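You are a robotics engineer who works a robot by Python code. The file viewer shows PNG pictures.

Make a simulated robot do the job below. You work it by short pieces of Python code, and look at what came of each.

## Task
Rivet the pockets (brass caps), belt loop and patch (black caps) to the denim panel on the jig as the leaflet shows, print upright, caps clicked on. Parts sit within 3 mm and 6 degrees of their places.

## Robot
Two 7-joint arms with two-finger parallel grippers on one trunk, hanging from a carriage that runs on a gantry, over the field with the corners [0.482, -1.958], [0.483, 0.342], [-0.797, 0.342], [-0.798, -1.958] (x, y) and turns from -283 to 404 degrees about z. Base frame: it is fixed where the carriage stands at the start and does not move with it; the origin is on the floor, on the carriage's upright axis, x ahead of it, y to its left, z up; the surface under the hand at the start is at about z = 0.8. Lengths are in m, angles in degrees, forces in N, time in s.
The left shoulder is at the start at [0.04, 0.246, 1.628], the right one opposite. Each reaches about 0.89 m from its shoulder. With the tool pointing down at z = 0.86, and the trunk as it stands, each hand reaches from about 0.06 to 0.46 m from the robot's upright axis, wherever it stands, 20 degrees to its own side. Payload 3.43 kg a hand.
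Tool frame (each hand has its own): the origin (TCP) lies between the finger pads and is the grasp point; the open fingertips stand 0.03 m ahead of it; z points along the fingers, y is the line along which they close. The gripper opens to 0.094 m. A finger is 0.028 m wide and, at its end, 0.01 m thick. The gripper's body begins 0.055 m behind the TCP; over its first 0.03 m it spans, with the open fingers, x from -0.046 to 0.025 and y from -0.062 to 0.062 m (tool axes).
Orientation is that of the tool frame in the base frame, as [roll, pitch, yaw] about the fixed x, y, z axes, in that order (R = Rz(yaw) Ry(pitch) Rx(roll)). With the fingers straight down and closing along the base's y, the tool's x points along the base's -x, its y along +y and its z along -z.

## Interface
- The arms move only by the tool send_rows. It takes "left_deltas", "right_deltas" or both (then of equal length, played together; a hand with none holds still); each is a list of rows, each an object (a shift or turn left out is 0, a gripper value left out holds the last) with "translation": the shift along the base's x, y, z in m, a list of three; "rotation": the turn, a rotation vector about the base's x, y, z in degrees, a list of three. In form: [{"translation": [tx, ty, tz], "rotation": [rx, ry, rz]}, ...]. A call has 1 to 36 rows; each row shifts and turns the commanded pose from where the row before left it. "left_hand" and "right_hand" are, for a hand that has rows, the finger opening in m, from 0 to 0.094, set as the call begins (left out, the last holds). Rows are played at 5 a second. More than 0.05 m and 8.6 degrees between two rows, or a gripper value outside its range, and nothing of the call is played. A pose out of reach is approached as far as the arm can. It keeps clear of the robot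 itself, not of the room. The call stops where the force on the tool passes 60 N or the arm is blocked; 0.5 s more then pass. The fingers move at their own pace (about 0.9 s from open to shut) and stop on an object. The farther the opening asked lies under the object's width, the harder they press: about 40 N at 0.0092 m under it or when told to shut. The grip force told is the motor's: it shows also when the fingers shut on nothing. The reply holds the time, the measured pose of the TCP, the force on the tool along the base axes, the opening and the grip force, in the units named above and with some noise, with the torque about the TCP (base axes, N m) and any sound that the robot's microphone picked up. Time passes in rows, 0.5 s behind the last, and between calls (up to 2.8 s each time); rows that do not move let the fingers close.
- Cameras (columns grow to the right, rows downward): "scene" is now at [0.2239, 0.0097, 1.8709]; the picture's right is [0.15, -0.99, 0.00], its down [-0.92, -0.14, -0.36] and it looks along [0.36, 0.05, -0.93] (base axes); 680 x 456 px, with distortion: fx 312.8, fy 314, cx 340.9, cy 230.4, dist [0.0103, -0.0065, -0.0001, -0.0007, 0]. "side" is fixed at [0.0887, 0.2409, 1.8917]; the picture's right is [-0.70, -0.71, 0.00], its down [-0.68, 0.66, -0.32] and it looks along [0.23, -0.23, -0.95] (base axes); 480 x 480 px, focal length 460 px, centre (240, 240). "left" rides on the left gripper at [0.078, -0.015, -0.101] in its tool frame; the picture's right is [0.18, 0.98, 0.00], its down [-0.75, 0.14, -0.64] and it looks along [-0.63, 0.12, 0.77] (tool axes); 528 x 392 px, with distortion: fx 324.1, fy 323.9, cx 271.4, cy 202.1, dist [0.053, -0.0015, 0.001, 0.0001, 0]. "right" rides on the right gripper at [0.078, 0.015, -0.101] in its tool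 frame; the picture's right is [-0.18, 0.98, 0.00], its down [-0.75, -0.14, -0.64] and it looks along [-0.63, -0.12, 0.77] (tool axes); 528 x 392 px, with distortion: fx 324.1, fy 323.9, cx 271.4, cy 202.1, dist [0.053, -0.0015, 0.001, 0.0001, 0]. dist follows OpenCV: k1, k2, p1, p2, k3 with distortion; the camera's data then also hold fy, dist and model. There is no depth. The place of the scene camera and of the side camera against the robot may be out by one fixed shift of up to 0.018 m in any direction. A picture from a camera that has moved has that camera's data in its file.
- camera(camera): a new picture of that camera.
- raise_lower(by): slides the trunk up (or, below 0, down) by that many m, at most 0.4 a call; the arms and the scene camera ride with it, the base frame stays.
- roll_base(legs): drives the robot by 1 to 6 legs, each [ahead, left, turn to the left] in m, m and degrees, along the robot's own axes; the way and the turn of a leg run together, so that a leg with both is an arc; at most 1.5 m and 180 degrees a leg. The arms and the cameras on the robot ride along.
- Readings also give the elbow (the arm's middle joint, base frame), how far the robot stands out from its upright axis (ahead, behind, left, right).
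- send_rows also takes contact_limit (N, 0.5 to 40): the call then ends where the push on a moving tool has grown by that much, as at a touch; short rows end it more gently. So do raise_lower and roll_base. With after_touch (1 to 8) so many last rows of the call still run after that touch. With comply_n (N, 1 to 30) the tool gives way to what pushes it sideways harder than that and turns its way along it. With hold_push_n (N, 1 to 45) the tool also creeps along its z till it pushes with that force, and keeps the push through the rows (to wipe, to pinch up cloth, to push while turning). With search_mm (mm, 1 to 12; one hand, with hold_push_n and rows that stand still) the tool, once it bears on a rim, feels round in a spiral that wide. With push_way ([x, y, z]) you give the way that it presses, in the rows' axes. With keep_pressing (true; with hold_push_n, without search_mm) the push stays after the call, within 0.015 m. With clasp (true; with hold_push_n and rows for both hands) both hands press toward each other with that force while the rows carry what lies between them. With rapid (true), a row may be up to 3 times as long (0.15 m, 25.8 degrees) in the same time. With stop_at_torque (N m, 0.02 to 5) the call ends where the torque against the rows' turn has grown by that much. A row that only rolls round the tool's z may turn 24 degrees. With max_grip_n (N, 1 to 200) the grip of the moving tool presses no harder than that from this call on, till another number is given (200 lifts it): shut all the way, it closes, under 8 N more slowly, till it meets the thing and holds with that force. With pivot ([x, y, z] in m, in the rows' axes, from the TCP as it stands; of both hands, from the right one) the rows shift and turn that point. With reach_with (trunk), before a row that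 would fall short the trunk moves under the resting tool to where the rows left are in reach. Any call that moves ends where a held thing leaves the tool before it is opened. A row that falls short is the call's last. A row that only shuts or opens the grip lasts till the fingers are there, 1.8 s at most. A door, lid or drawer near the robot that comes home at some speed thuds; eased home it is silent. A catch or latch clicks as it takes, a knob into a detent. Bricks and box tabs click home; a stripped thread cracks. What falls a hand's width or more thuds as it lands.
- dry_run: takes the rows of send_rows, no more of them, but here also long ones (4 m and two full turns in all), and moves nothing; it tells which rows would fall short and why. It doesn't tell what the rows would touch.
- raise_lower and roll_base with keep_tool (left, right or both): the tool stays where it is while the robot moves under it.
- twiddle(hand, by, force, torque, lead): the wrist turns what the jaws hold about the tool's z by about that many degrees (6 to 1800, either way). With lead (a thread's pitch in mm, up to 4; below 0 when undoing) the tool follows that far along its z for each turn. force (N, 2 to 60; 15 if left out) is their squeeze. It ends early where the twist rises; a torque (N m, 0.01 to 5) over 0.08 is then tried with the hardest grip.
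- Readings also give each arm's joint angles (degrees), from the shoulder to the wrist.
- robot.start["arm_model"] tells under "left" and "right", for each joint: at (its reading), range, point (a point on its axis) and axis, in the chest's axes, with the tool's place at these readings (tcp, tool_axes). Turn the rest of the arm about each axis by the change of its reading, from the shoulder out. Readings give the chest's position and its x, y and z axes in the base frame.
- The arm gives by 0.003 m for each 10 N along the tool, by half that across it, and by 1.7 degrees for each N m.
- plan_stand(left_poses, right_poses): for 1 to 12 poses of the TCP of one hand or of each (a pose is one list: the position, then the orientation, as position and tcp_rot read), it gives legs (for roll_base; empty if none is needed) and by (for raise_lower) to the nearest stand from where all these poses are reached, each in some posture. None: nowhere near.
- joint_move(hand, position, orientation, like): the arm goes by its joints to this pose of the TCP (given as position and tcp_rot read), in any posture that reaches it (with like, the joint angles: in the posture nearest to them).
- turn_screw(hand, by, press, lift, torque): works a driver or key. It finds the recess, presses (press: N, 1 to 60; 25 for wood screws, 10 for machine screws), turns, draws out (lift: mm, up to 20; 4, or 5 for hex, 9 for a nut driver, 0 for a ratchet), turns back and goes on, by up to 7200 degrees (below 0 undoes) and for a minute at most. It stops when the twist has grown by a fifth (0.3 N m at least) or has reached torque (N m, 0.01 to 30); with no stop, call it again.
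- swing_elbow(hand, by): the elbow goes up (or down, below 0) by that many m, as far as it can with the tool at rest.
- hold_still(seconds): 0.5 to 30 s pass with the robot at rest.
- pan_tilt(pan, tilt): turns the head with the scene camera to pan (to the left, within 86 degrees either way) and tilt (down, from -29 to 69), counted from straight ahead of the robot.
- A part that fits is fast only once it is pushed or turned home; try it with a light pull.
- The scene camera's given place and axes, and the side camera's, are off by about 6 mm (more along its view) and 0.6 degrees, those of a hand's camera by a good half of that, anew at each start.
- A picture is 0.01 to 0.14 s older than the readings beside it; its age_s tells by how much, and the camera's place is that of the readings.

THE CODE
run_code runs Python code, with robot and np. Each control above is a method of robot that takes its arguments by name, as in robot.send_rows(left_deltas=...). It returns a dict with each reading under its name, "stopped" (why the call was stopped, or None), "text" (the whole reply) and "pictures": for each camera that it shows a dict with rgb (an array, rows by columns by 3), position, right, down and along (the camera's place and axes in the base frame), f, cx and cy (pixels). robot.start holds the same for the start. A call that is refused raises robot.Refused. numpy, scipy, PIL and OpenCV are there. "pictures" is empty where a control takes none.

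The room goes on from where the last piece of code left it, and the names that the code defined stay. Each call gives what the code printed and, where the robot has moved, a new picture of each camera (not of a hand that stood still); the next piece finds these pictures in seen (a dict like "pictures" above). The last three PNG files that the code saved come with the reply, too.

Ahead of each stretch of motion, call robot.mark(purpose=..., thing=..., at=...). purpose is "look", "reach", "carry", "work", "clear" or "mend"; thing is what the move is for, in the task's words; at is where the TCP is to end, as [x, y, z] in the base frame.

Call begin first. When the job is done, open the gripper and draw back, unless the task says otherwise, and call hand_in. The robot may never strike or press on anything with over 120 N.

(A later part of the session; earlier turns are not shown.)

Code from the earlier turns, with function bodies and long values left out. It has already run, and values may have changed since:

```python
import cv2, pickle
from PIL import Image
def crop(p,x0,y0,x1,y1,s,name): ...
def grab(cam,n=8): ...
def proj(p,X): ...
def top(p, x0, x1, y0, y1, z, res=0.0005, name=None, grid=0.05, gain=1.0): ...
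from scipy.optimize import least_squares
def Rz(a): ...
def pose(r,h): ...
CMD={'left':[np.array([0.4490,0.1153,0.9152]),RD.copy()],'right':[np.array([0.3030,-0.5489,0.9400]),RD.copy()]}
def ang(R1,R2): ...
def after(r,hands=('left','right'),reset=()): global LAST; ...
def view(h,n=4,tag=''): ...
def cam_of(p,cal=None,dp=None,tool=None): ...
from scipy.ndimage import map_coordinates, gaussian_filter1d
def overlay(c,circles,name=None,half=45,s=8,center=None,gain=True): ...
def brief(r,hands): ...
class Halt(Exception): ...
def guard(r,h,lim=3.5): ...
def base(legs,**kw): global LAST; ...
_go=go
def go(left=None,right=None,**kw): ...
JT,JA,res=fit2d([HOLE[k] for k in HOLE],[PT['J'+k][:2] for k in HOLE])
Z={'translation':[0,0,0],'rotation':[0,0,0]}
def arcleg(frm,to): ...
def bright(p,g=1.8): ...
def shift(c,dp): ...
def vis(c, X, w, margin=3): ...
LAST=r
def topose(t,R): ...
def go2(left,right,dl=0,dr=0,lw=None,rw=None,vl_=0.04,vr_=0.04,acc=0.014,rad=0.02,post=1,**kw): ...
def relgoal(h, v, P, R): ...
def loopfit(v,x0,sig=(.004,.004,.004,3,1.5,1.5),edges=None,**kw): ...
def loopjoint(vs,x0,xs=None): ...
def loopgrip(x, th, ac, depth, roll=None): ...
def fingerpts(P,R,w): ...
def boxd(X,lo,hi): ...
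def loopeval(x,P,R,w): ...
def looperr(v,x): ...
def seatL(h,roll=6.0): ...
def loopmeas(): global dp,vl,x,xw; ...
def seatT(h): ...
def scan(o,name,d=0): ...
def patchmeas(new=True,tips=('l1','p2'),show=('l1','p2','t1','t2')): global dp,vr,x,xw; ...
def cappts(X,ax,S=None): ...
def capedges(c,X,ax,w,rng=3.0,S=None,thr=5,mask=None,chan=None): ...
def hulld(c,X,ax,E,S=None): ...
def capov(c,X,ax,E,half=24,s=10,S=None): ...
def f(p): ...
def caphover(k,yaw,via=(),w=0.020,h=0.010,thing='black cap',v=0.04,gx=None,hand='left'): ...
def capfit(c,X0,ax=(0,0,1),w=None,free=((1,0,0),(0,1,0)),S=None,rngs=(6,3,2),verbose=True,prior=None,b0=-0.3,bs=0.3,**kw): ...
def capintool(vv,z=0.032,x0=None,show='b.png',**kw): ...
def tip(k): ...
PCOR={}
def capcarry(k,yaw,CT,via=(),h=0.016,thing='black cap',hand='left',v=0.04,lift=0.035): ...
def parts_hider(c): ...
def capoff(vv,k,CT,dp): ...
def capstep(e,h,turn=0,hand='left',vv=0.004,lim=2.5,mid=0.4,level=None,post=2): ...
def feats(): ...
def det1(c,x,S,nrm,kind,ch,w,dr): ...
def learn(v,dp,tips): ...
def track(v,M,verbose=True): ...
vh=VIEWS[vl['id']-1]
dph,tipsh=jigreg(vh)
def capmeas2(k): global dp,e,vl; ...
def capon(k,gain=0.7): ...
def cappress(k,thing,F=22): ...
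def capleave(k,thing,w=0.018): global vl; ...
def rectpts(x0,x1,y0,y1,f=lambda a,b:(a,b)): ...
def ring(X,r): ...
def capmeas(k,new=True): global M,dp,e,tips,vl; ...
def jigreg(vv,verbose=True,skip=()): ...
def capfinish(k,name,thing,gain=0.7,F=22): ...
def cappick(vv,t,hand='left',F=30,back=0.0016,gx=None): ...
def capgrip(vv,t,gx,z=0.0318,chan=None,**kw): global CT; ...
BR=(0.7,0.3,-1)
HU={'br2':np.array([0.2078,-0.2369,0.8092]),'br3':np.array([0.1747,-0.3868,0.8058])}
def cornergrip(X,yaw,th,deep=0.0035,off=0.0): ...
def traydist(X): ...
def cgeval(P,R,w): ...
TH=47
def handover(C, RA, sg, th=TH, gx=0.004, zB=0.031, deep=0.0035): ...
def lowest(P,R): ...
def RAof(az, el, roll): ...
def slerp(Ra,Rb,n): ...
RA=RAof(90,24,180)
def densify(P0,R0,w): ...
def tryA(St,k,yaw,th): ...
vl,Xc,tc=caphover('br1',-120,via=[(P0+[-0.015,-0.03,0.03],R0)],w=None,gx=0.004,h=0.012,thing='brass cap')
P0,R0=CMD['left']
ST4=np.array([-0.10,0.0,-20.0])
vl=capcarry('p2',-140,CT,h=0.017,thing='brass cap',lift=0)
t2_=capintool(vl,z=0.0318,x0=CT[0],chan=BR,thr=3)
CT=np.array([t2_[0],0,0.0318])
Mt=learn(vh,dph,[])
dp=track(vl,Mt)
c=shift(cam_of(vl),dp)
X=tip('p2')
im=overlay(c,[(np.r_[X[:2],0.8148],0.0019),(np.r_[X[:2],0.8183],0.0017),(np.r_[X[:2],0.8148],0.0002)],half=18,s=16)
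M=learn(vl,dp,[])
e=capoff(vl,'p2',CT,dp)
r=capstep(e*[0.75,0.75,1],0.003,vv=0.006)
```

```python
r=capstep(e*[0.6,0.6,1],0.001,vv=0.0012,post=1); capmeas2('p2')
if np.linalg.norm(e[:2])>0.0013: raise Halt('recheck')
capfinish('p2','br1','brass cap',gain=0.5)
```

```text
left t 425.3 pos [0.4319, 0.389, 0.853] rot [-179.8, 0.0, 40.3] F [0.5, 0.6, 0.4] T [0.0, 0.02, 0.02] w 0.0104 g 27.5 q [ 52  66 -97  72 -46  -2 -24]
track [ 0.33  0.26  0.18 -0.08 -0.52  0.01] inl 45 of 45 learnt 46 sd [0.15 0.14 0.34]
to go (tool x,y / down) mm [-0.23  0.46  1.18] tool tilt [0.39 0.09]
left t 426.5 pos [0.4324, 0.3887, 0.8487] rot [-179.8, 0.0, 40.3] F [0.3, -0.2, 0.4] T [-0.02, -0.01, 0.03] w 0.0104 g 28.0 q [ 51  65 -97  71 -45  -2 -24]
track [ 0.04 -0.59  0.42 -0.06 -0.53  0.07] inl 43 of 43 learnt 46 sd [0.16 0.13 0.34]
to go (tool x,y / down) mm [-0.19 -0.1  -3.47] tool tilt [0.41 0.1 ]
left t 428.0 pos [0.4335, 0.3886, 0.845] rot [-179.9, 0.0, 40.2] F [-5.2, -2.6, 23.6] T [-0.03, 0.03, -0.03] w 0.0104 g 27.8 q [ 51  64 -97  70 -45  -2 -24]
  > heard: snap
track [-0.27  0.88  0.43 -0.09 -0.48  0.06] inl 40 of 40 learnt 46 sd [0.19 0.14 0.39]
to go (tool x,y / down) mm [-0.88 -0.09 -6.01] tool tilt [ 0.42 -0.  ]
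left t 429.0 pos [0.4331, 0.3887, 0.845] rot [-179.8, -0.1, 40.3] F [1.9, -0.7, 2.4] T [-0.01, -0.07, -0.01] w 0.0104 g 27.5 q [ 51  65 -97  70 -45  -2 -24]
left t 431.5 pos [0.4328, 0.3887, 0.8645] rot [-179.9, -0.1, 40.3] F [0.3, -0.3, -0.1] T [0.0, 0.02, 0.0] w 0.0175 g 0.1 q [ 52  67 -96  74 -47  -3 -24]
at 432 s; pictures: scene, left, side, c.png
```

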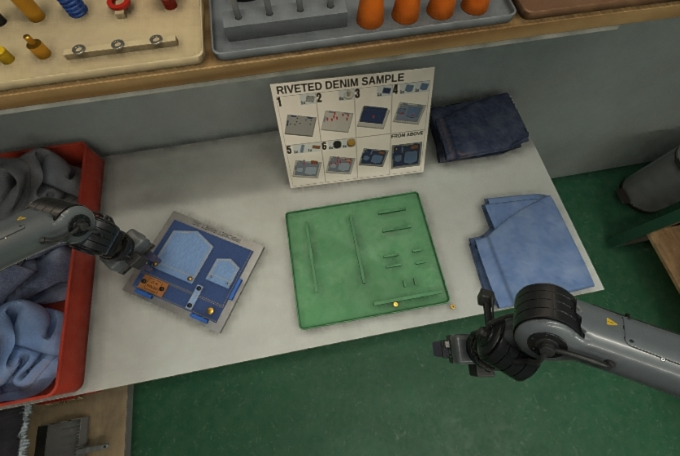

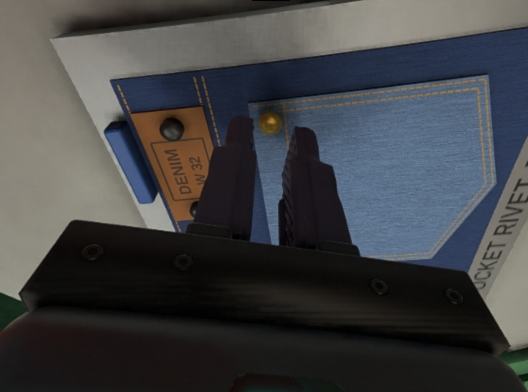

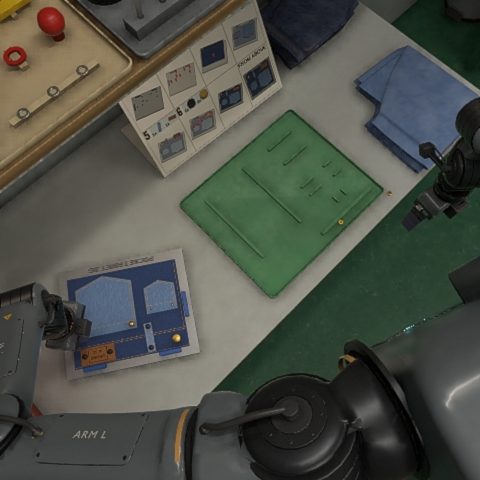

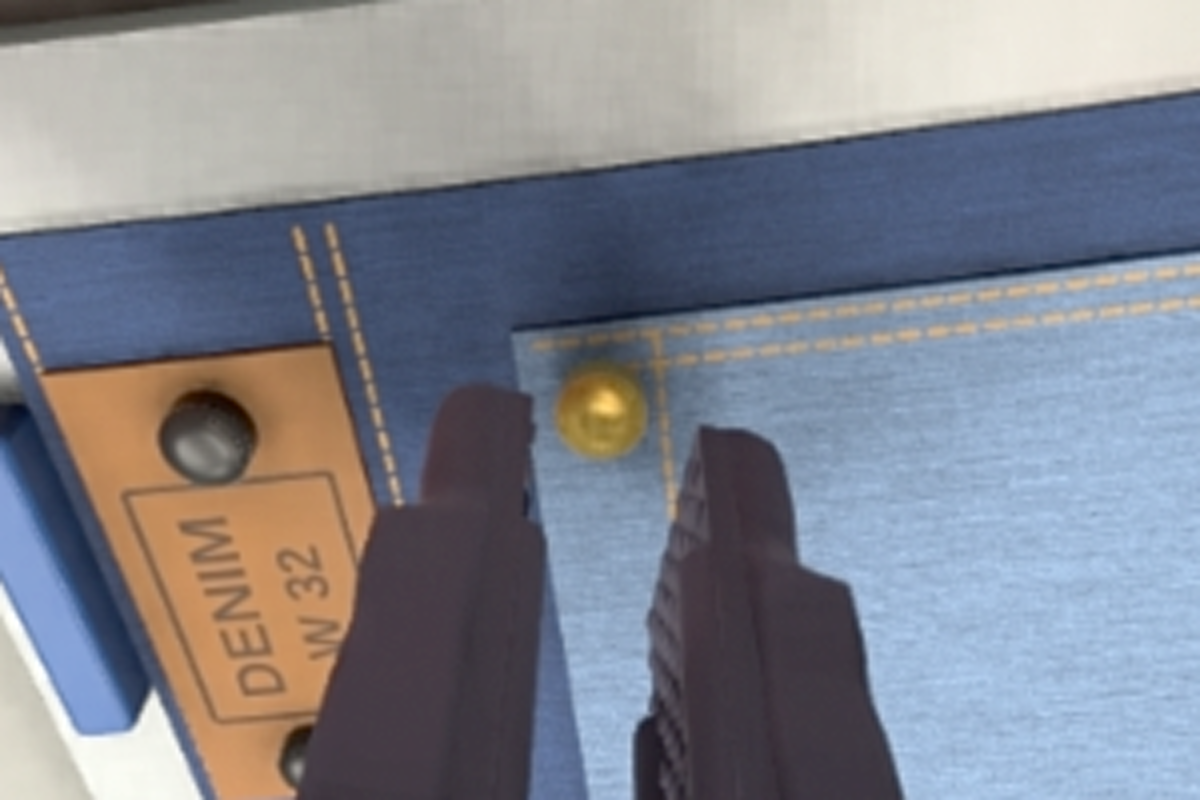

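```python
HD=LAST['robot x, y, heading'][2]; CH=np.array([0.30,-0.135,0.90]); RAh=Rz(HD)@RA; A_p,B_p=handover(CH,RAh,-1); hB=B_p[1][:,2]; print(lowest(*A_p),lowest(*B_p))
Pg,Rg=cornergrip(HU['br2'],180,47,off=0.0004)
PL,RL=CMD['left']; PR,RR=CMD['right']; Rs=slerp(RL,B_p[1],4)
wl=[(PL+[-0.01,-0.04,0.035],RL),(np.array([0.37,0.12,0.96]),Rs[2]),(B_p[0]-hB*0.11,B_p[1])]
wr=[(Pg+[-0.01,-0.005,0.06],Rg),(Pg+[0,0,0.014],Rg)]
robot.mark(purpose='reach',thing='brass cap',at=[float(a) for a in Pg])
r=go2(wl,wr,rw=0.018,vl_=0.035,vr_=0.025,acc=0.008); guard(r,'left'); guard(r,'right'); print(r['left_elbow'],r['right_elbow'])
vr=view('right',8); crop(bright(vr),170,60,370,260,5,'a.png')
```

```text
0.8370790284626545 0.8765315761360263
left t 436.1 pos [0.3386, -0.0116, 0.9573] rot [113.0, -0.3, -19.6] F [0.2, -1.1, 0.5] T [-0.03, 0.0, -0.04] w 0.0175 g 0.0 q [ 47  51 -91  86 -20  37 -58]
right t 436.1 pos [0.1937, -0.2369, 0.8499] rot [179.9, -47.1, 0.0] F [-0.6, 0.3, 0.3] T [0.0, -0.03, 0.0] w 0.0183 g 0.0 q [  40   39 -121   99   42  -44 -116]
[0.2658, 0.3928, 1.2645] [-0.0486, -0.4794, 1.2011]
at 436 s; pictures: scene, right, left, side, a.png
```

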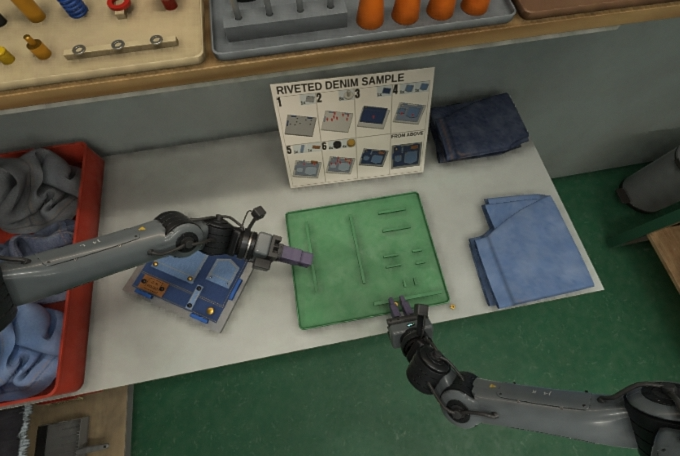

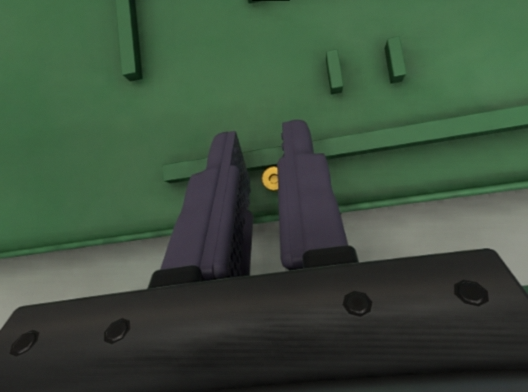

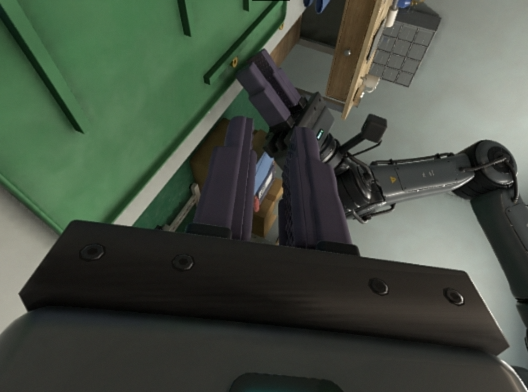

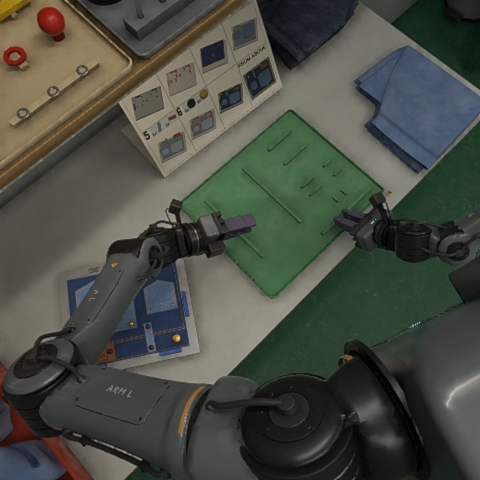

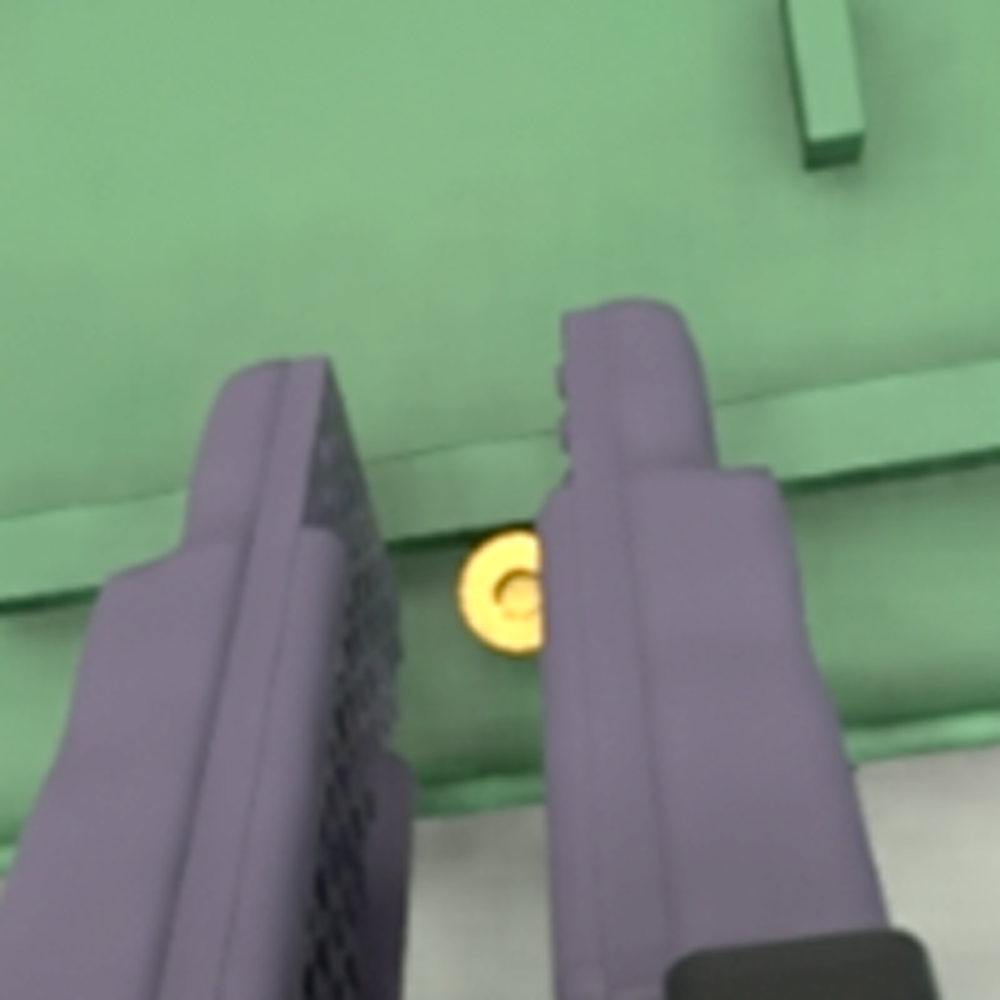

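```python
def facefit(vv,X0,ax=(0,0,1),show='a.png',r0=0.0056):
    # the cap's open face, as far as the own fingers let it be seen
    c=cam_of(vv); ax=np.array(ax,float); e1=np.cross([0.3,1,0.2],ax); e1/=np.linalg.norm(e1); x=topose(np.array(X0,float),np.c_[e1,np.cross(ax,e1),ax]) if abs(ax[2])>0.99 else None
    R=np.c_[e1,np.cross(ax,e1),ax]; X=np.array(X0,float); g=c['rgb'].astype(float)@np.array([1,-0.2,-0.6]); r=r0
    for dr in (0.003,0.0015,0.0008):
        E=[]
        for a in np.radians(np.arange(0,360,6)):
            d=R@[np.cos(a),np.sin(a),0]; rr=np.arange(r-dr,r+dr,0.00005)
            if not vis(c,np.array([X+d*(r+0.0012),X+d*(r-0.001)]),vv['w'],1).all(): continue
            uv=proj(c,X+rr[:,None]*d); pr=-gaussian_filter1d(map_coordinates(g,[uv[:,1],uv[:,0]],order=1,mode='nearest'),4,order=1,mode='nearest'); i=np.argmax(pr)
            if 2<i<len(rr)-3 and pr[i]>1.0: E.append(X+rr[i]*d)
        E=np.array(E); L=((E-X)@R)[:,:2]
        o=least_squares(lambda p:np.r_[(np.linalg.norm(L-p[:2],axis=1)-p[2])/0.0001,(p[2]-r0)/0.0002],[0,0,r],loss='cauchy',x_scale=.001); X=X+R[:,:2]@o.x[:2]; r=o.x[2]
    print('face',X.round(5),'r %.2f'%(r*1000),'n',len(E),'inl %.2f'%np.mean(np.abs(o.fun)<2))
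    if show:
        cen=proj(c,X)[0]; im=overlay(c,[],center=cen,half=24,s=12); o_=np.array([int(cen[0])-24,int(cen[1])-24]); a=np.radians(np.arange(0,360,10))
        for u in (proj(c,X+r*(np.cos(a)[:,None]*R[:,0]+np.sin(a)[:,None]*R[:,1]))-o_+.5)*12-.5: cv2.circle(im,(int(u[0]),int(u[1])),1,(255,0,0),-1)
        for u in (proj(c,E)-o_+.5)*12-.5: cv2.circle(im,(int(u[0]),int(u[1])),2,(0,255,255),1)
        Image.fromarray(im).save(show)
    return X,r
Xf,rf=facefit(vr,HU['br2']); c=cam_of(vr); P_,R_=cornergrip(Xf,180,47,off=0.0004); print('to go',((P_-c['P'])*1000).round(2))
vl=view('left',6); cl=cam_of(vl); apex=[c['P']+c['R']@[-0.0138,s*0.009,0.030] for s in (-1,1)]
im=overlay(cl,[(HU['br2'],0.0058)]+[(a,0.0002) for a in apex]+[(c['P']+c['R']@[0.0138,s*0.009,0.030],0.0002) for s in (-1,)],half=30,s=12); Image.fromarray(im).save('b.png')
top(bright(c),0.18,0.24,-0.27,-0.20,0.811,0.0001,'c.png',0.01);
```

```text
face [ 0.20872 -0.23698  0.8092 ] r 5.96 n 40 inl 0.90
to go [  2.36  -0.51 -13.64]
at 436 s; pictures: a.png, b.png, c.png
```

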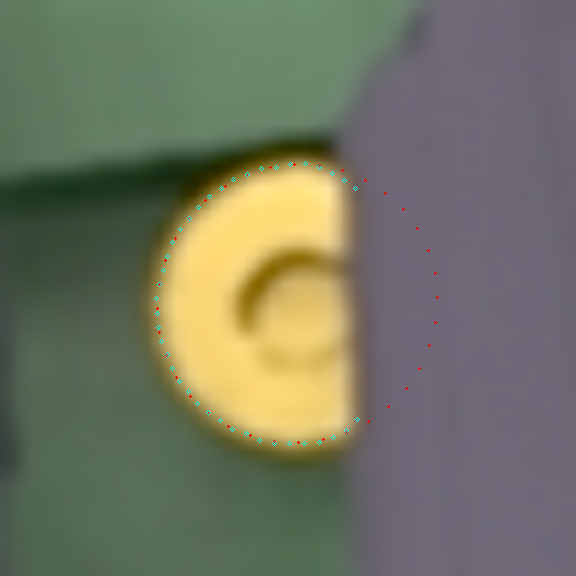

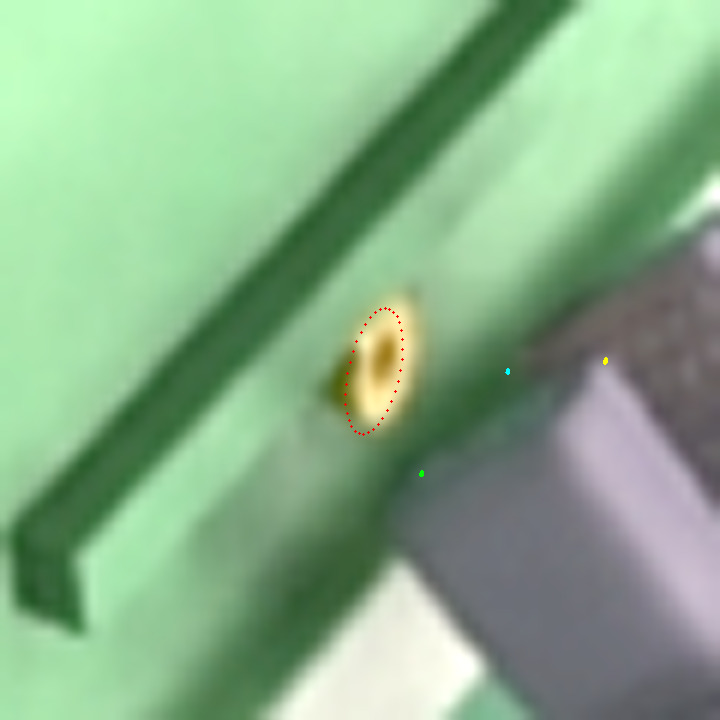

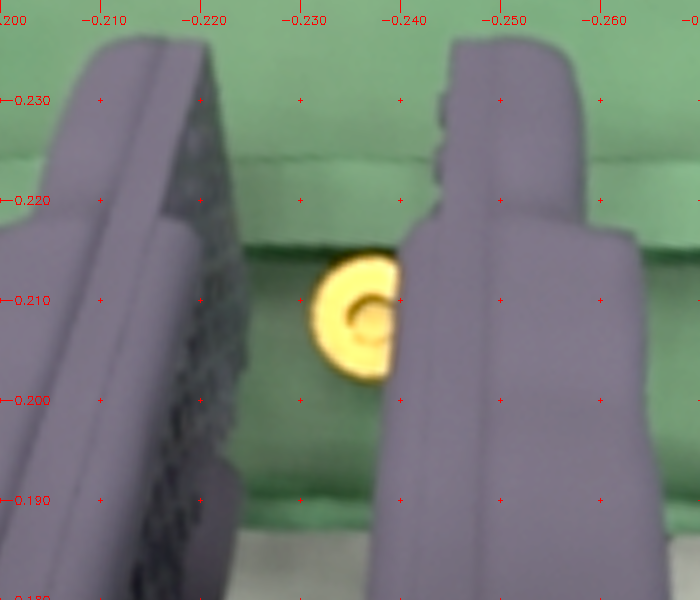

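```python
Pq,Rq=relgoal('right',vr,*cornergrip(Xf,180,47,off=0.0012)); P0,R0=CMD['right']; d=Pq+[0,0,0.004]-P0; d[:2]*=0.8
r=go(right=[(P0+d*[1,1,0.4],Rq),(P0+d,Rq)],v=0.004,acc=0.0015,rad=0.003,post=1,contact_limit=2.0)
vr=view('right',8); Xf,rf=facefit(vr,Xf); c=cam_of(vr); P_,R_=cornergrip(Xf,180,47,off=0.0010); print('to go',((P_-c['P'])*1000).round(2))
```

```text
right t 437.7 pos [0.1951, -0.2364, 0.8393] rot [179.9, -47.1, 0.0] F [0.1, -0.2, -0.7] T [-0.01, 0.02, 0.0] w 0.0183 g 0.1 q [  39   38 -121   97   42  -43 -116]
face [ 0.20918 -0.23675  0.8092 ] r 5.91 n 43 inl 0.93
to go [ 1.03 -0.46 -2.84]
at 438 s; pictures: scene, right, side, a.png
```

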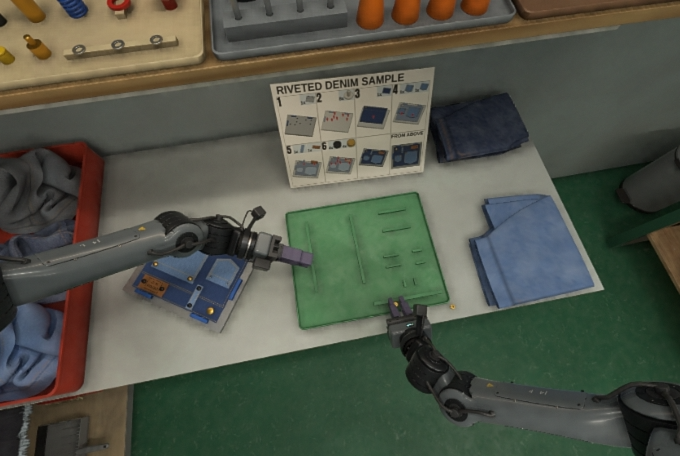

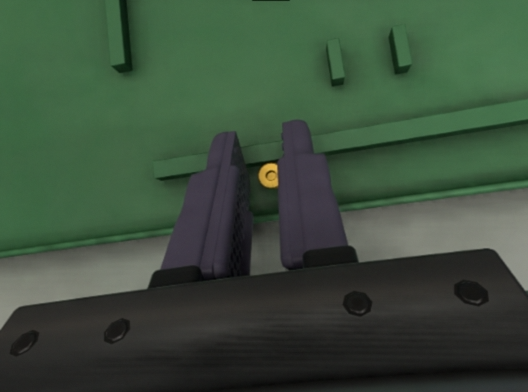

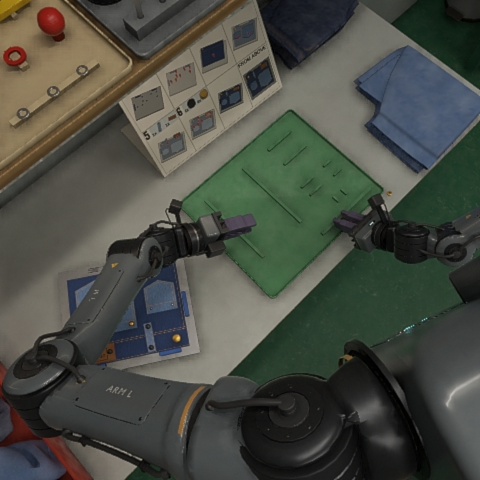

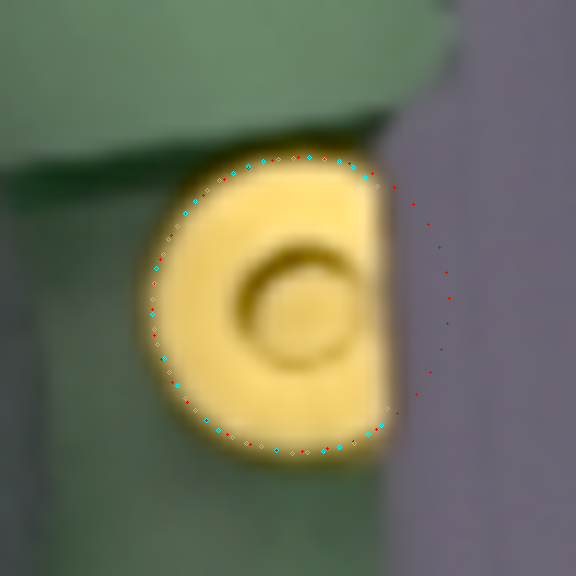

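```python
def cornertouch(dxy,dist,back):
    rows=[{'translation':[float(dxy[0])/2,float(dxy[1])/2,-0.001]}]*2+[{'translation':[0,0,-0.001]}]*int(np.ceil((dist-0.002+0.003)/0.001))+[{'translation':[float(b) for b in back]}]
    r=robot.send_rows(right_deltas=rows,contact_limit=2.0,after_touch=1); after(r); CMD['right'][0]=pose(r,'right')[0]; brief(r,['right']); return r
r=cornertouch([0.0008,-0.0003],0.005,[0.0006,0,0.0021])
vr=view('right',8); Xf,rf=facefit(vr,Xf); c=cam_of(vr); P_,R_=cornergrip(Xf,180,47,off=0.0); print('apex to axis',((P_-c['P'])*1000).round(2),c['P'])
```

```text
right t 440.2 pos [0.196, -0.2379, 0.8357] rot [179.9, -47.1, 0.0] F [-0.1, 0.7, 0.3] T [-0.04, 0.0, 0.02] w 0.0183 g 0.2 q [  39   38 -120   96   41  -42 -115]
  > a touch in row 8; it went on from row 9
face [ 0.20857 -0.23708  0.8092 ] r 5.94 n 47 inl 0.96
apex to axis [0.65 0.21 0.37] [ 0.19538842 -0.23728233  0.83588496]
at 440 s; pictures: scene, right, side, a.png
```

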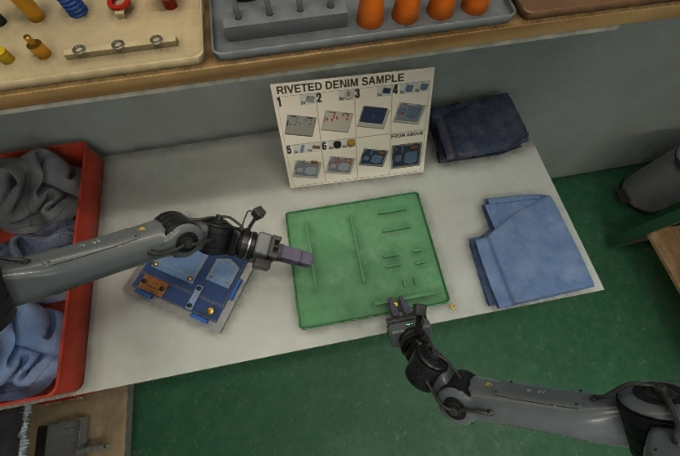

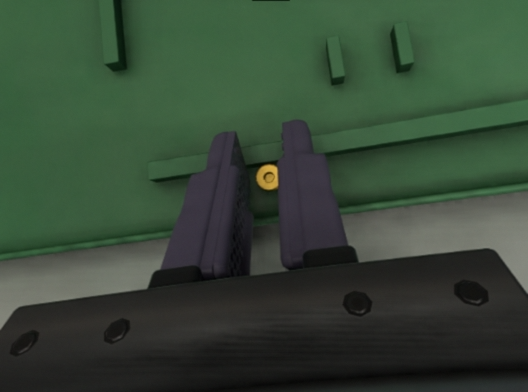

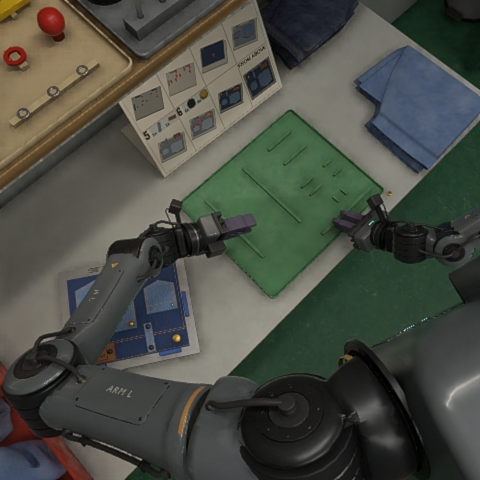

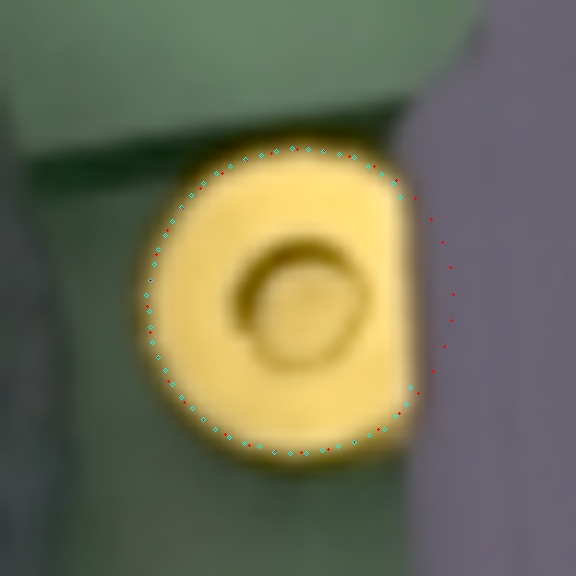

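```python
r=robot.send_rows(right_deltas=[Z]*3,right_hand=0.0,max_grip_n=10); after(r); brief(r,['right'])
if not 0.0095<r['right_gripper_width']<0.013: raise Halt('grip width')
vr=view('right',6); crop(bright(vr),220,130,320,230,8,'a.png'); c=cam_of(vr)
CA=c['R'].T@(np.r_[Xf[0],Xf[1],Xf[2]]-c['P']); CA[1]=0; print(CA)
robot.mark(purpose='carry',thing='brass cap',at=[float(a) for a in A_p[0]])
P0,R0=CMD['right']; r=go(right=[(P0+[-0.002,0,0.016],R0)],v=0.006,acc=0.002); guard(r,'right')
vr=view('right',6); crop(bright(vr),220,130,320,230,8,'b.png'); vl=view('left',6); uv=proj(cam_of(vl),HU['br2']+[0,0,0.016])[0].astype(int); crop(bright(vl),uv[0]-30,uv[1]-30,uv[0]+30,uv[1]+30,12,'c.png')
```

```text
right t 442.0 pos [0.1959, -0.2378, 0.8374] rot [179.9, -47.1, 0.5] F [-0.3, 0.3, 0.9] T [0.0, 0.0, 0.01] w 0.0106 g 8.3 q [  39   38 -120   96   41  -42 -115]
[-0.01165259  0.          0.02796145]
right t 443.6 pos [0.1946, -0.2384, 0.8538] rot [179.8, -47.0, 0.5] F [-0.5, 0.6, 0.0] T [0.0, 0.01, 0.0] w 0.0106 g 8.7 q [  40   40 -120  100   42  -44 -117]
at 444 s; pictures: scene, right, side, a.png, b.png, c.png
```

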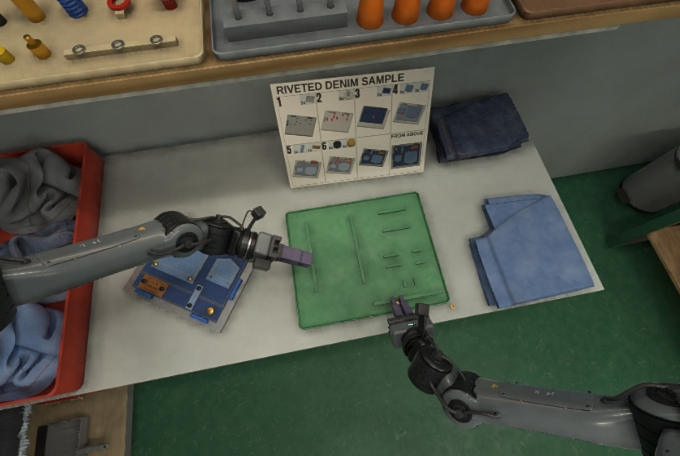

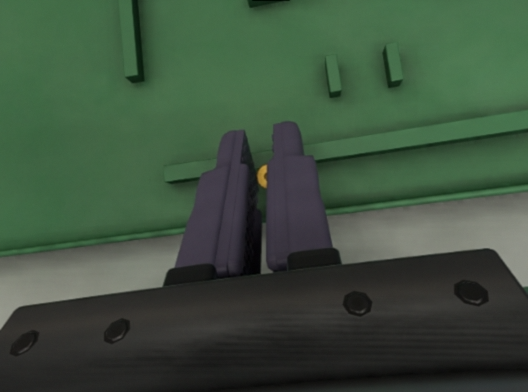

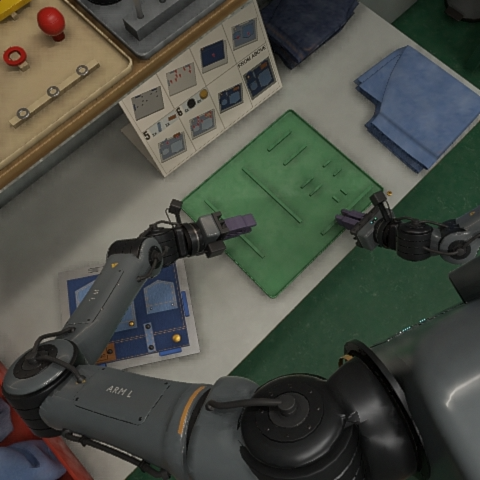

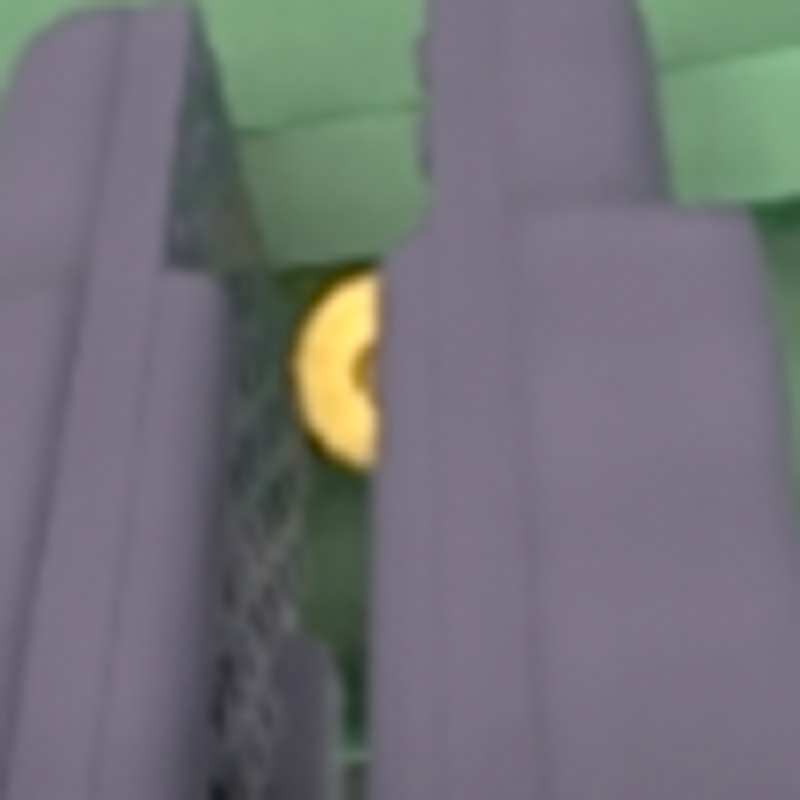

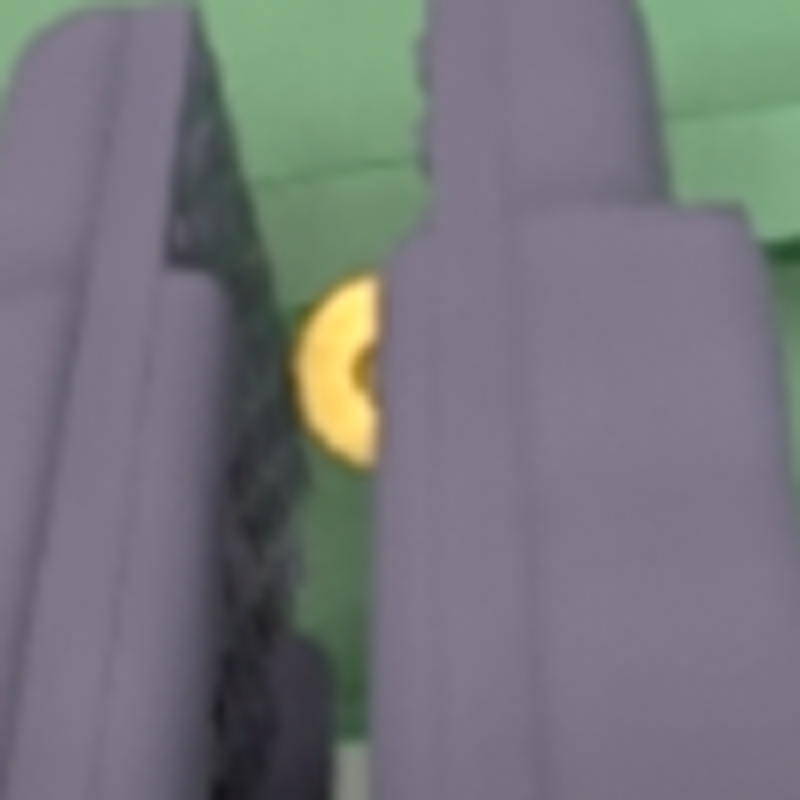

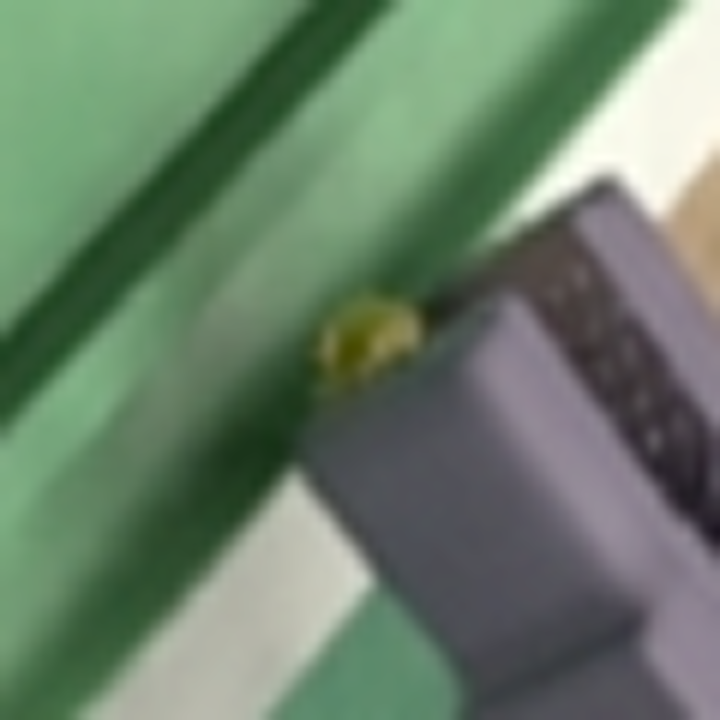

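```python
import inspect
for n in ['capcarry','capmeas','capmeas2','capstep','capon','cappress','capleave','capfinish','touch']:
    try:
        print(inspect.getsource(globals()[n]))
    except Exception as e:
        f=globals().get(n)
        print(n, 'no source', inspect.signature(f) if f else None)
np.set_printoptions(precision=4,suppress=True)
print(A_p,B_p,hB,CH,RAh,CA,TH)
print(CMD)
sc=grab('scene',4); sc['cam']='scene'; sd=grab('side',4); sd['cam']='side'
Image.fromarray(cv2.resize(sc['rgb'],None,fx=2,fy=2,interpolation=cv2.INTER_CUBIC)).save('a.png')
vr=grab('right',4); vl=grab('left',4)
Image.fromarray(cv2.resize(vr['rgb'],None,fx=2,fy=2,interpolation=cv2.INTER_CUBIC)).save('b.png')
Image.fromarray(cv2.resize(vl['rgb'],None,fx=2,fy=2,interpolation=cv2.INTER_CUBIC)).save('c.png')
```

```text
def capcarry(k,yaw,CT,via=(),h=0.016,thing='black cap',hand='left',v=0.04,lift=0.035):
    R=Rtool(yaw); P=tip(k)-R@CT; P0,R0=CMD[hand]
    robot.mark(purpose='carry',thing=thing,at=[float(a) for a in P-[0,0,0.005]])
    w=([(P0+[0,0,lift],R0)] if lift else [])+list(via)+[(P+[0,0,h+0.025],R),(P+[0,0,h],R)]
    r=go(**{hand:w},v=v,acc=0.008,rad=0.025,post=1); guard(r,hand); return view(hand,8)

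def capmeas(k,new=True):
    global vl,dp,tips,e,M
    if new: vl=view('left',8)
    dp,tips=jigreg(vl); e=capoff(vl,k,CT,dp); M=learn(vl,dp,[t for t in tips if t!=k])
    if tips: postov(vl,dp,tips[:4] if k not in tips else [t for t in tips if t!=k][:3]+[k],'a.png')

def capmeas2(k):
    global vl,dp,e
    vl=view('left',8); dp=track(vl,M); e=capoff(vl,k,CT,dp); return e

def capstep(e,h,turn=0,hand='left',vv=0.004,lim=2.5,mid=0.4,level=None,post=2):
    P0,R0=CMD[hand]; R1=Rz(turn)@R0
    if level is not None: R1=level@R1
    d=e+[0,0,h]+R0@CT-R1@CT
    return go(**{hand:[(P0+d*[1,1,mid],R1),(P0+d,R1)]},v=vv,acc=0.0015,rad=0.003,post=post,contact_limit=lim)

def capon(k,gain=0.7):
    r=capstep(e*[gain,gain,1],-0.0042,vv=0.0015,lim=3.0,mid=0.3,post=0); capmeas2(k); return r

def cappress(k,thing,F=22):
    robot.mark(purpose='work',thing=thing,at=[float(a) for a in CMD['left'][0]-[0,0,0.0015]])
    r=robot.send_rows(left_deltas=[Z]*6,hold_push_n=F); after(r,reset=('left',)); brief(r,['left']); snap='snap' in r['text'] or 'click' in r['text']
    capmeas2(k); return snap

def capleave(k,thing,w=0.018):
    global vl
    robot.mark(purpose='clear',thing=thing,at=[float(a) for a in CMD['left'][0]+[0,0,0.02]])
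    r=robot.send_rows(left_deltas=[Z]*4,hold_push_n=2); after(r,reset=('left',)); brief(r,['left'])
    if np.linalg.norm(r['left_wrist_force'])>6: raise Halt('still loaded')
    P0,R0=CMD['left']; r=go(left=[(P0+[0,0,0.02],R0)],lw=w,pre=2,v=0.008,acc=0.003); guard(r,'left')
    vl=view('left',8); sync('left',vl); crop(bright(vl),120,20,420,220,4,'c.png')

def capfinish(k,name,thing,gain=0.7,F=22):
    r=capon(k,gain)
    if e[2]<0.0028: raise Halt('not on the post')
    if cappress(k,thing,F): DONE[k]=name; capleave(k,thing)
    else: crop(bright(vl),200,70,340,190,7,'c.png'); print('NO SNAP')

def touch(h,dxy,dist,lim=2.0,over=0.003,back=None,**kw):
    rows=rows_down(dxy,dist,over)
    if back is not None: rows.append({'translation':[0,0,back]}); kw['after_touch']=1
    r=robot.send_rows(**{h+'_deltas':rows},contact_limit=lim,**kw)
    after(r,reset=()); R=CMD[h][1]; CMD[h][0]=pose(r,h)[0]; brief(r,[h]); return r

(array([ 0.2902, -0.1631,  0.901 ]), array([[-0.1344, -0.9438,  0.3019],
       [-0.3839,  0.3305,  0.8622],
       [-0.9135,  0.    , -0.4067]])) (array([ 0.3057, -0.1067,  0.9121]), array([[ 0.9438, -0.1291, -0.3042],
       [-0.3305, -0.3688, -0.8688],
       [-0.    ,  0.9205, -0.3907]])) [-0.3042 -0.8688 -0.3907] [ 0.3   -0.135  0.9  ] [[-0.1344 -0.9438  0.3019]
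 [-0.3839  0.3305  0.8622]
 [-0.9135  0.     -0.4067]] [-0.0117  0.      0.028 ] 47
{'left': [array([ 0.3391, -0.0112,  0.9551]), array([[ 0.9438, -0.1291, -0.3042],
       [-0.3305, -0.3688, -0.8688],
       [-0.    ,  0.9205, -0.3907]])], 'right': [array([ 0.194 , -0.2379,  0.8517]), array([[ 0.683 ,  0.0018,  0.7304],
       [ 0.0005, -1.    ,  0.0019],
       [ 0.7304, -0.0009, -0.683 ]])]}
at 444 s; pictures: a.png, b.png, c.png
```

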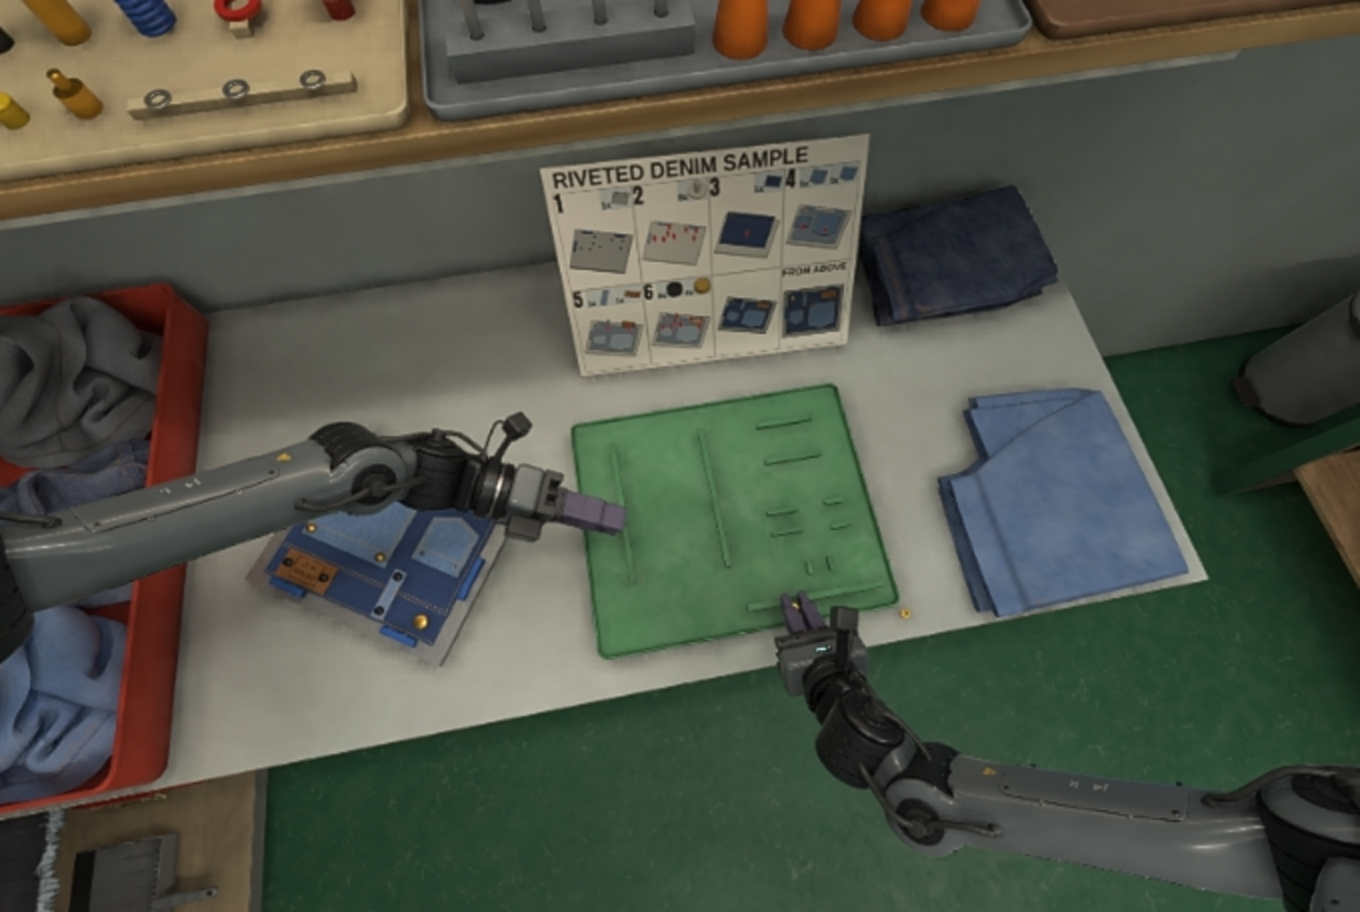

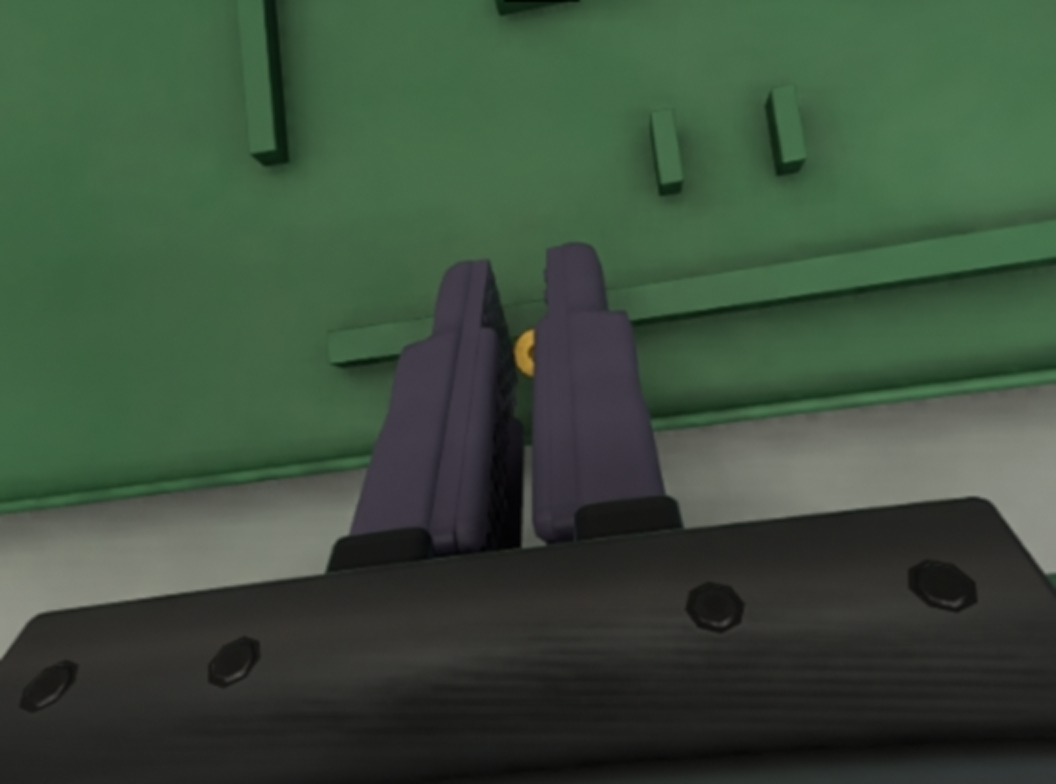

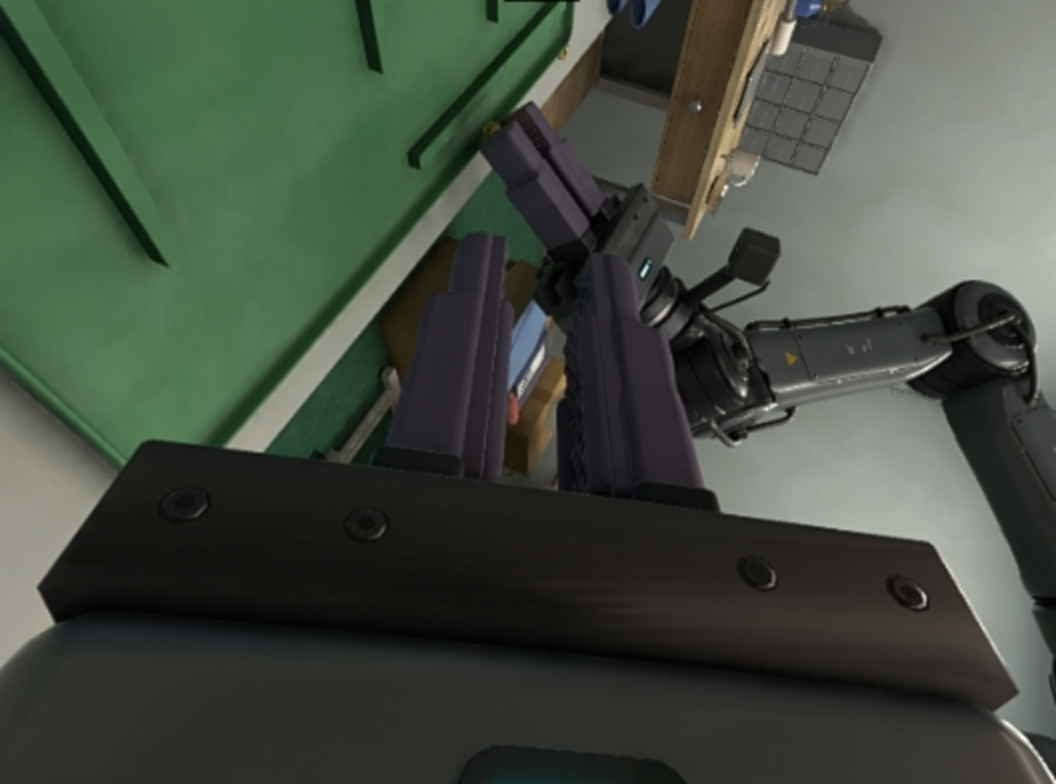

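```python
def boxpts(lo,hi,st=0.008):
    ax=[np.linspace(a,b,max(2,int(np.ceil((b-a)/st))+1)) for a,b in zip(lo,hi)]
    return np.array(np.meshgrid(*ax)).reshape(3,-1).T
def handpts(w):
    return np.vstack([boxpts((-.014,w/2,-.06),(.014,w/2+.012,.03),.005),boxpts((-.014,-w/2-.012,-.06),(.014,-w/2,.03),.005),boxpts((-.046,-.062,-.085),(.025,.062,-.055)),boxpts((.06,-.04,-.135),(.11,.04,-.085)),boxpts((-.055,-.055,-.25),(.055,.055,-.085),.015)])
from scipy.spatial import cKDTree
def hh(Pa,Ra,wa,Pb,Rb,wb):
    return cKDTree(handpts(wa)@Ra.T+Pa).query(handpts(wb)@Rb.T+Pb)[0].min()
P0,R0=CMD['right']; print('angle',ang(R0,A_p[1]))
n=5; Rs=slerp(R0,A_p[1],n); P1=P0+[0.005,0.003,0.035]
wp=[(P1,R0)]+[(P1+(A_p[0]-P1)*f+np.array([0,0,0.018])*np.sin(np.pi*f),R) for f,R in zip(np.linspace(0,1,n+1)[1:],Rs)]
for P,R in wp: print(P, 'low %.3f'%lowest(P,R),'hh %.3f'%hh(P,R,.011,*CMD['left'],.0175),'cap',P+R@CA)
print(_go(right=wp,dry=True,v=0.03,acc=0.008,rad=0.02))
```

```text
angle 142.72444792653883
[ 0.199  -0.2349  0.8867] low 0.891 hh 0.193 cap [ 0.2115 -0.2349  0.8591]
[ 0.2172 -0.2205  0.9001] low 0.905 hh 0.168 cap [ 0.2234 -0.2125  0.8716]
[ 0.2355 -0.2062  0.9095] low 0.923 hh 0.150 cap [ 0.2377 -0.1894  0.8844]
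[ 0.2537 -0.1918  0.9124] low 0.917 hh 0.141 cap [ 0.2553 -0.1676  0.8943]
[ 0.2719 -0.1775  0.9087] low 0.876 hh 0.121 cap [ 0.2763 -0.149   0.8994]
[ 0.2902 -0.1631  0.901 ] low 0.837 hh 0.108 cap [ 0.3002 -0.1345  0.9002]
every row is in reach
at 444 s; pictures: scene, side
```

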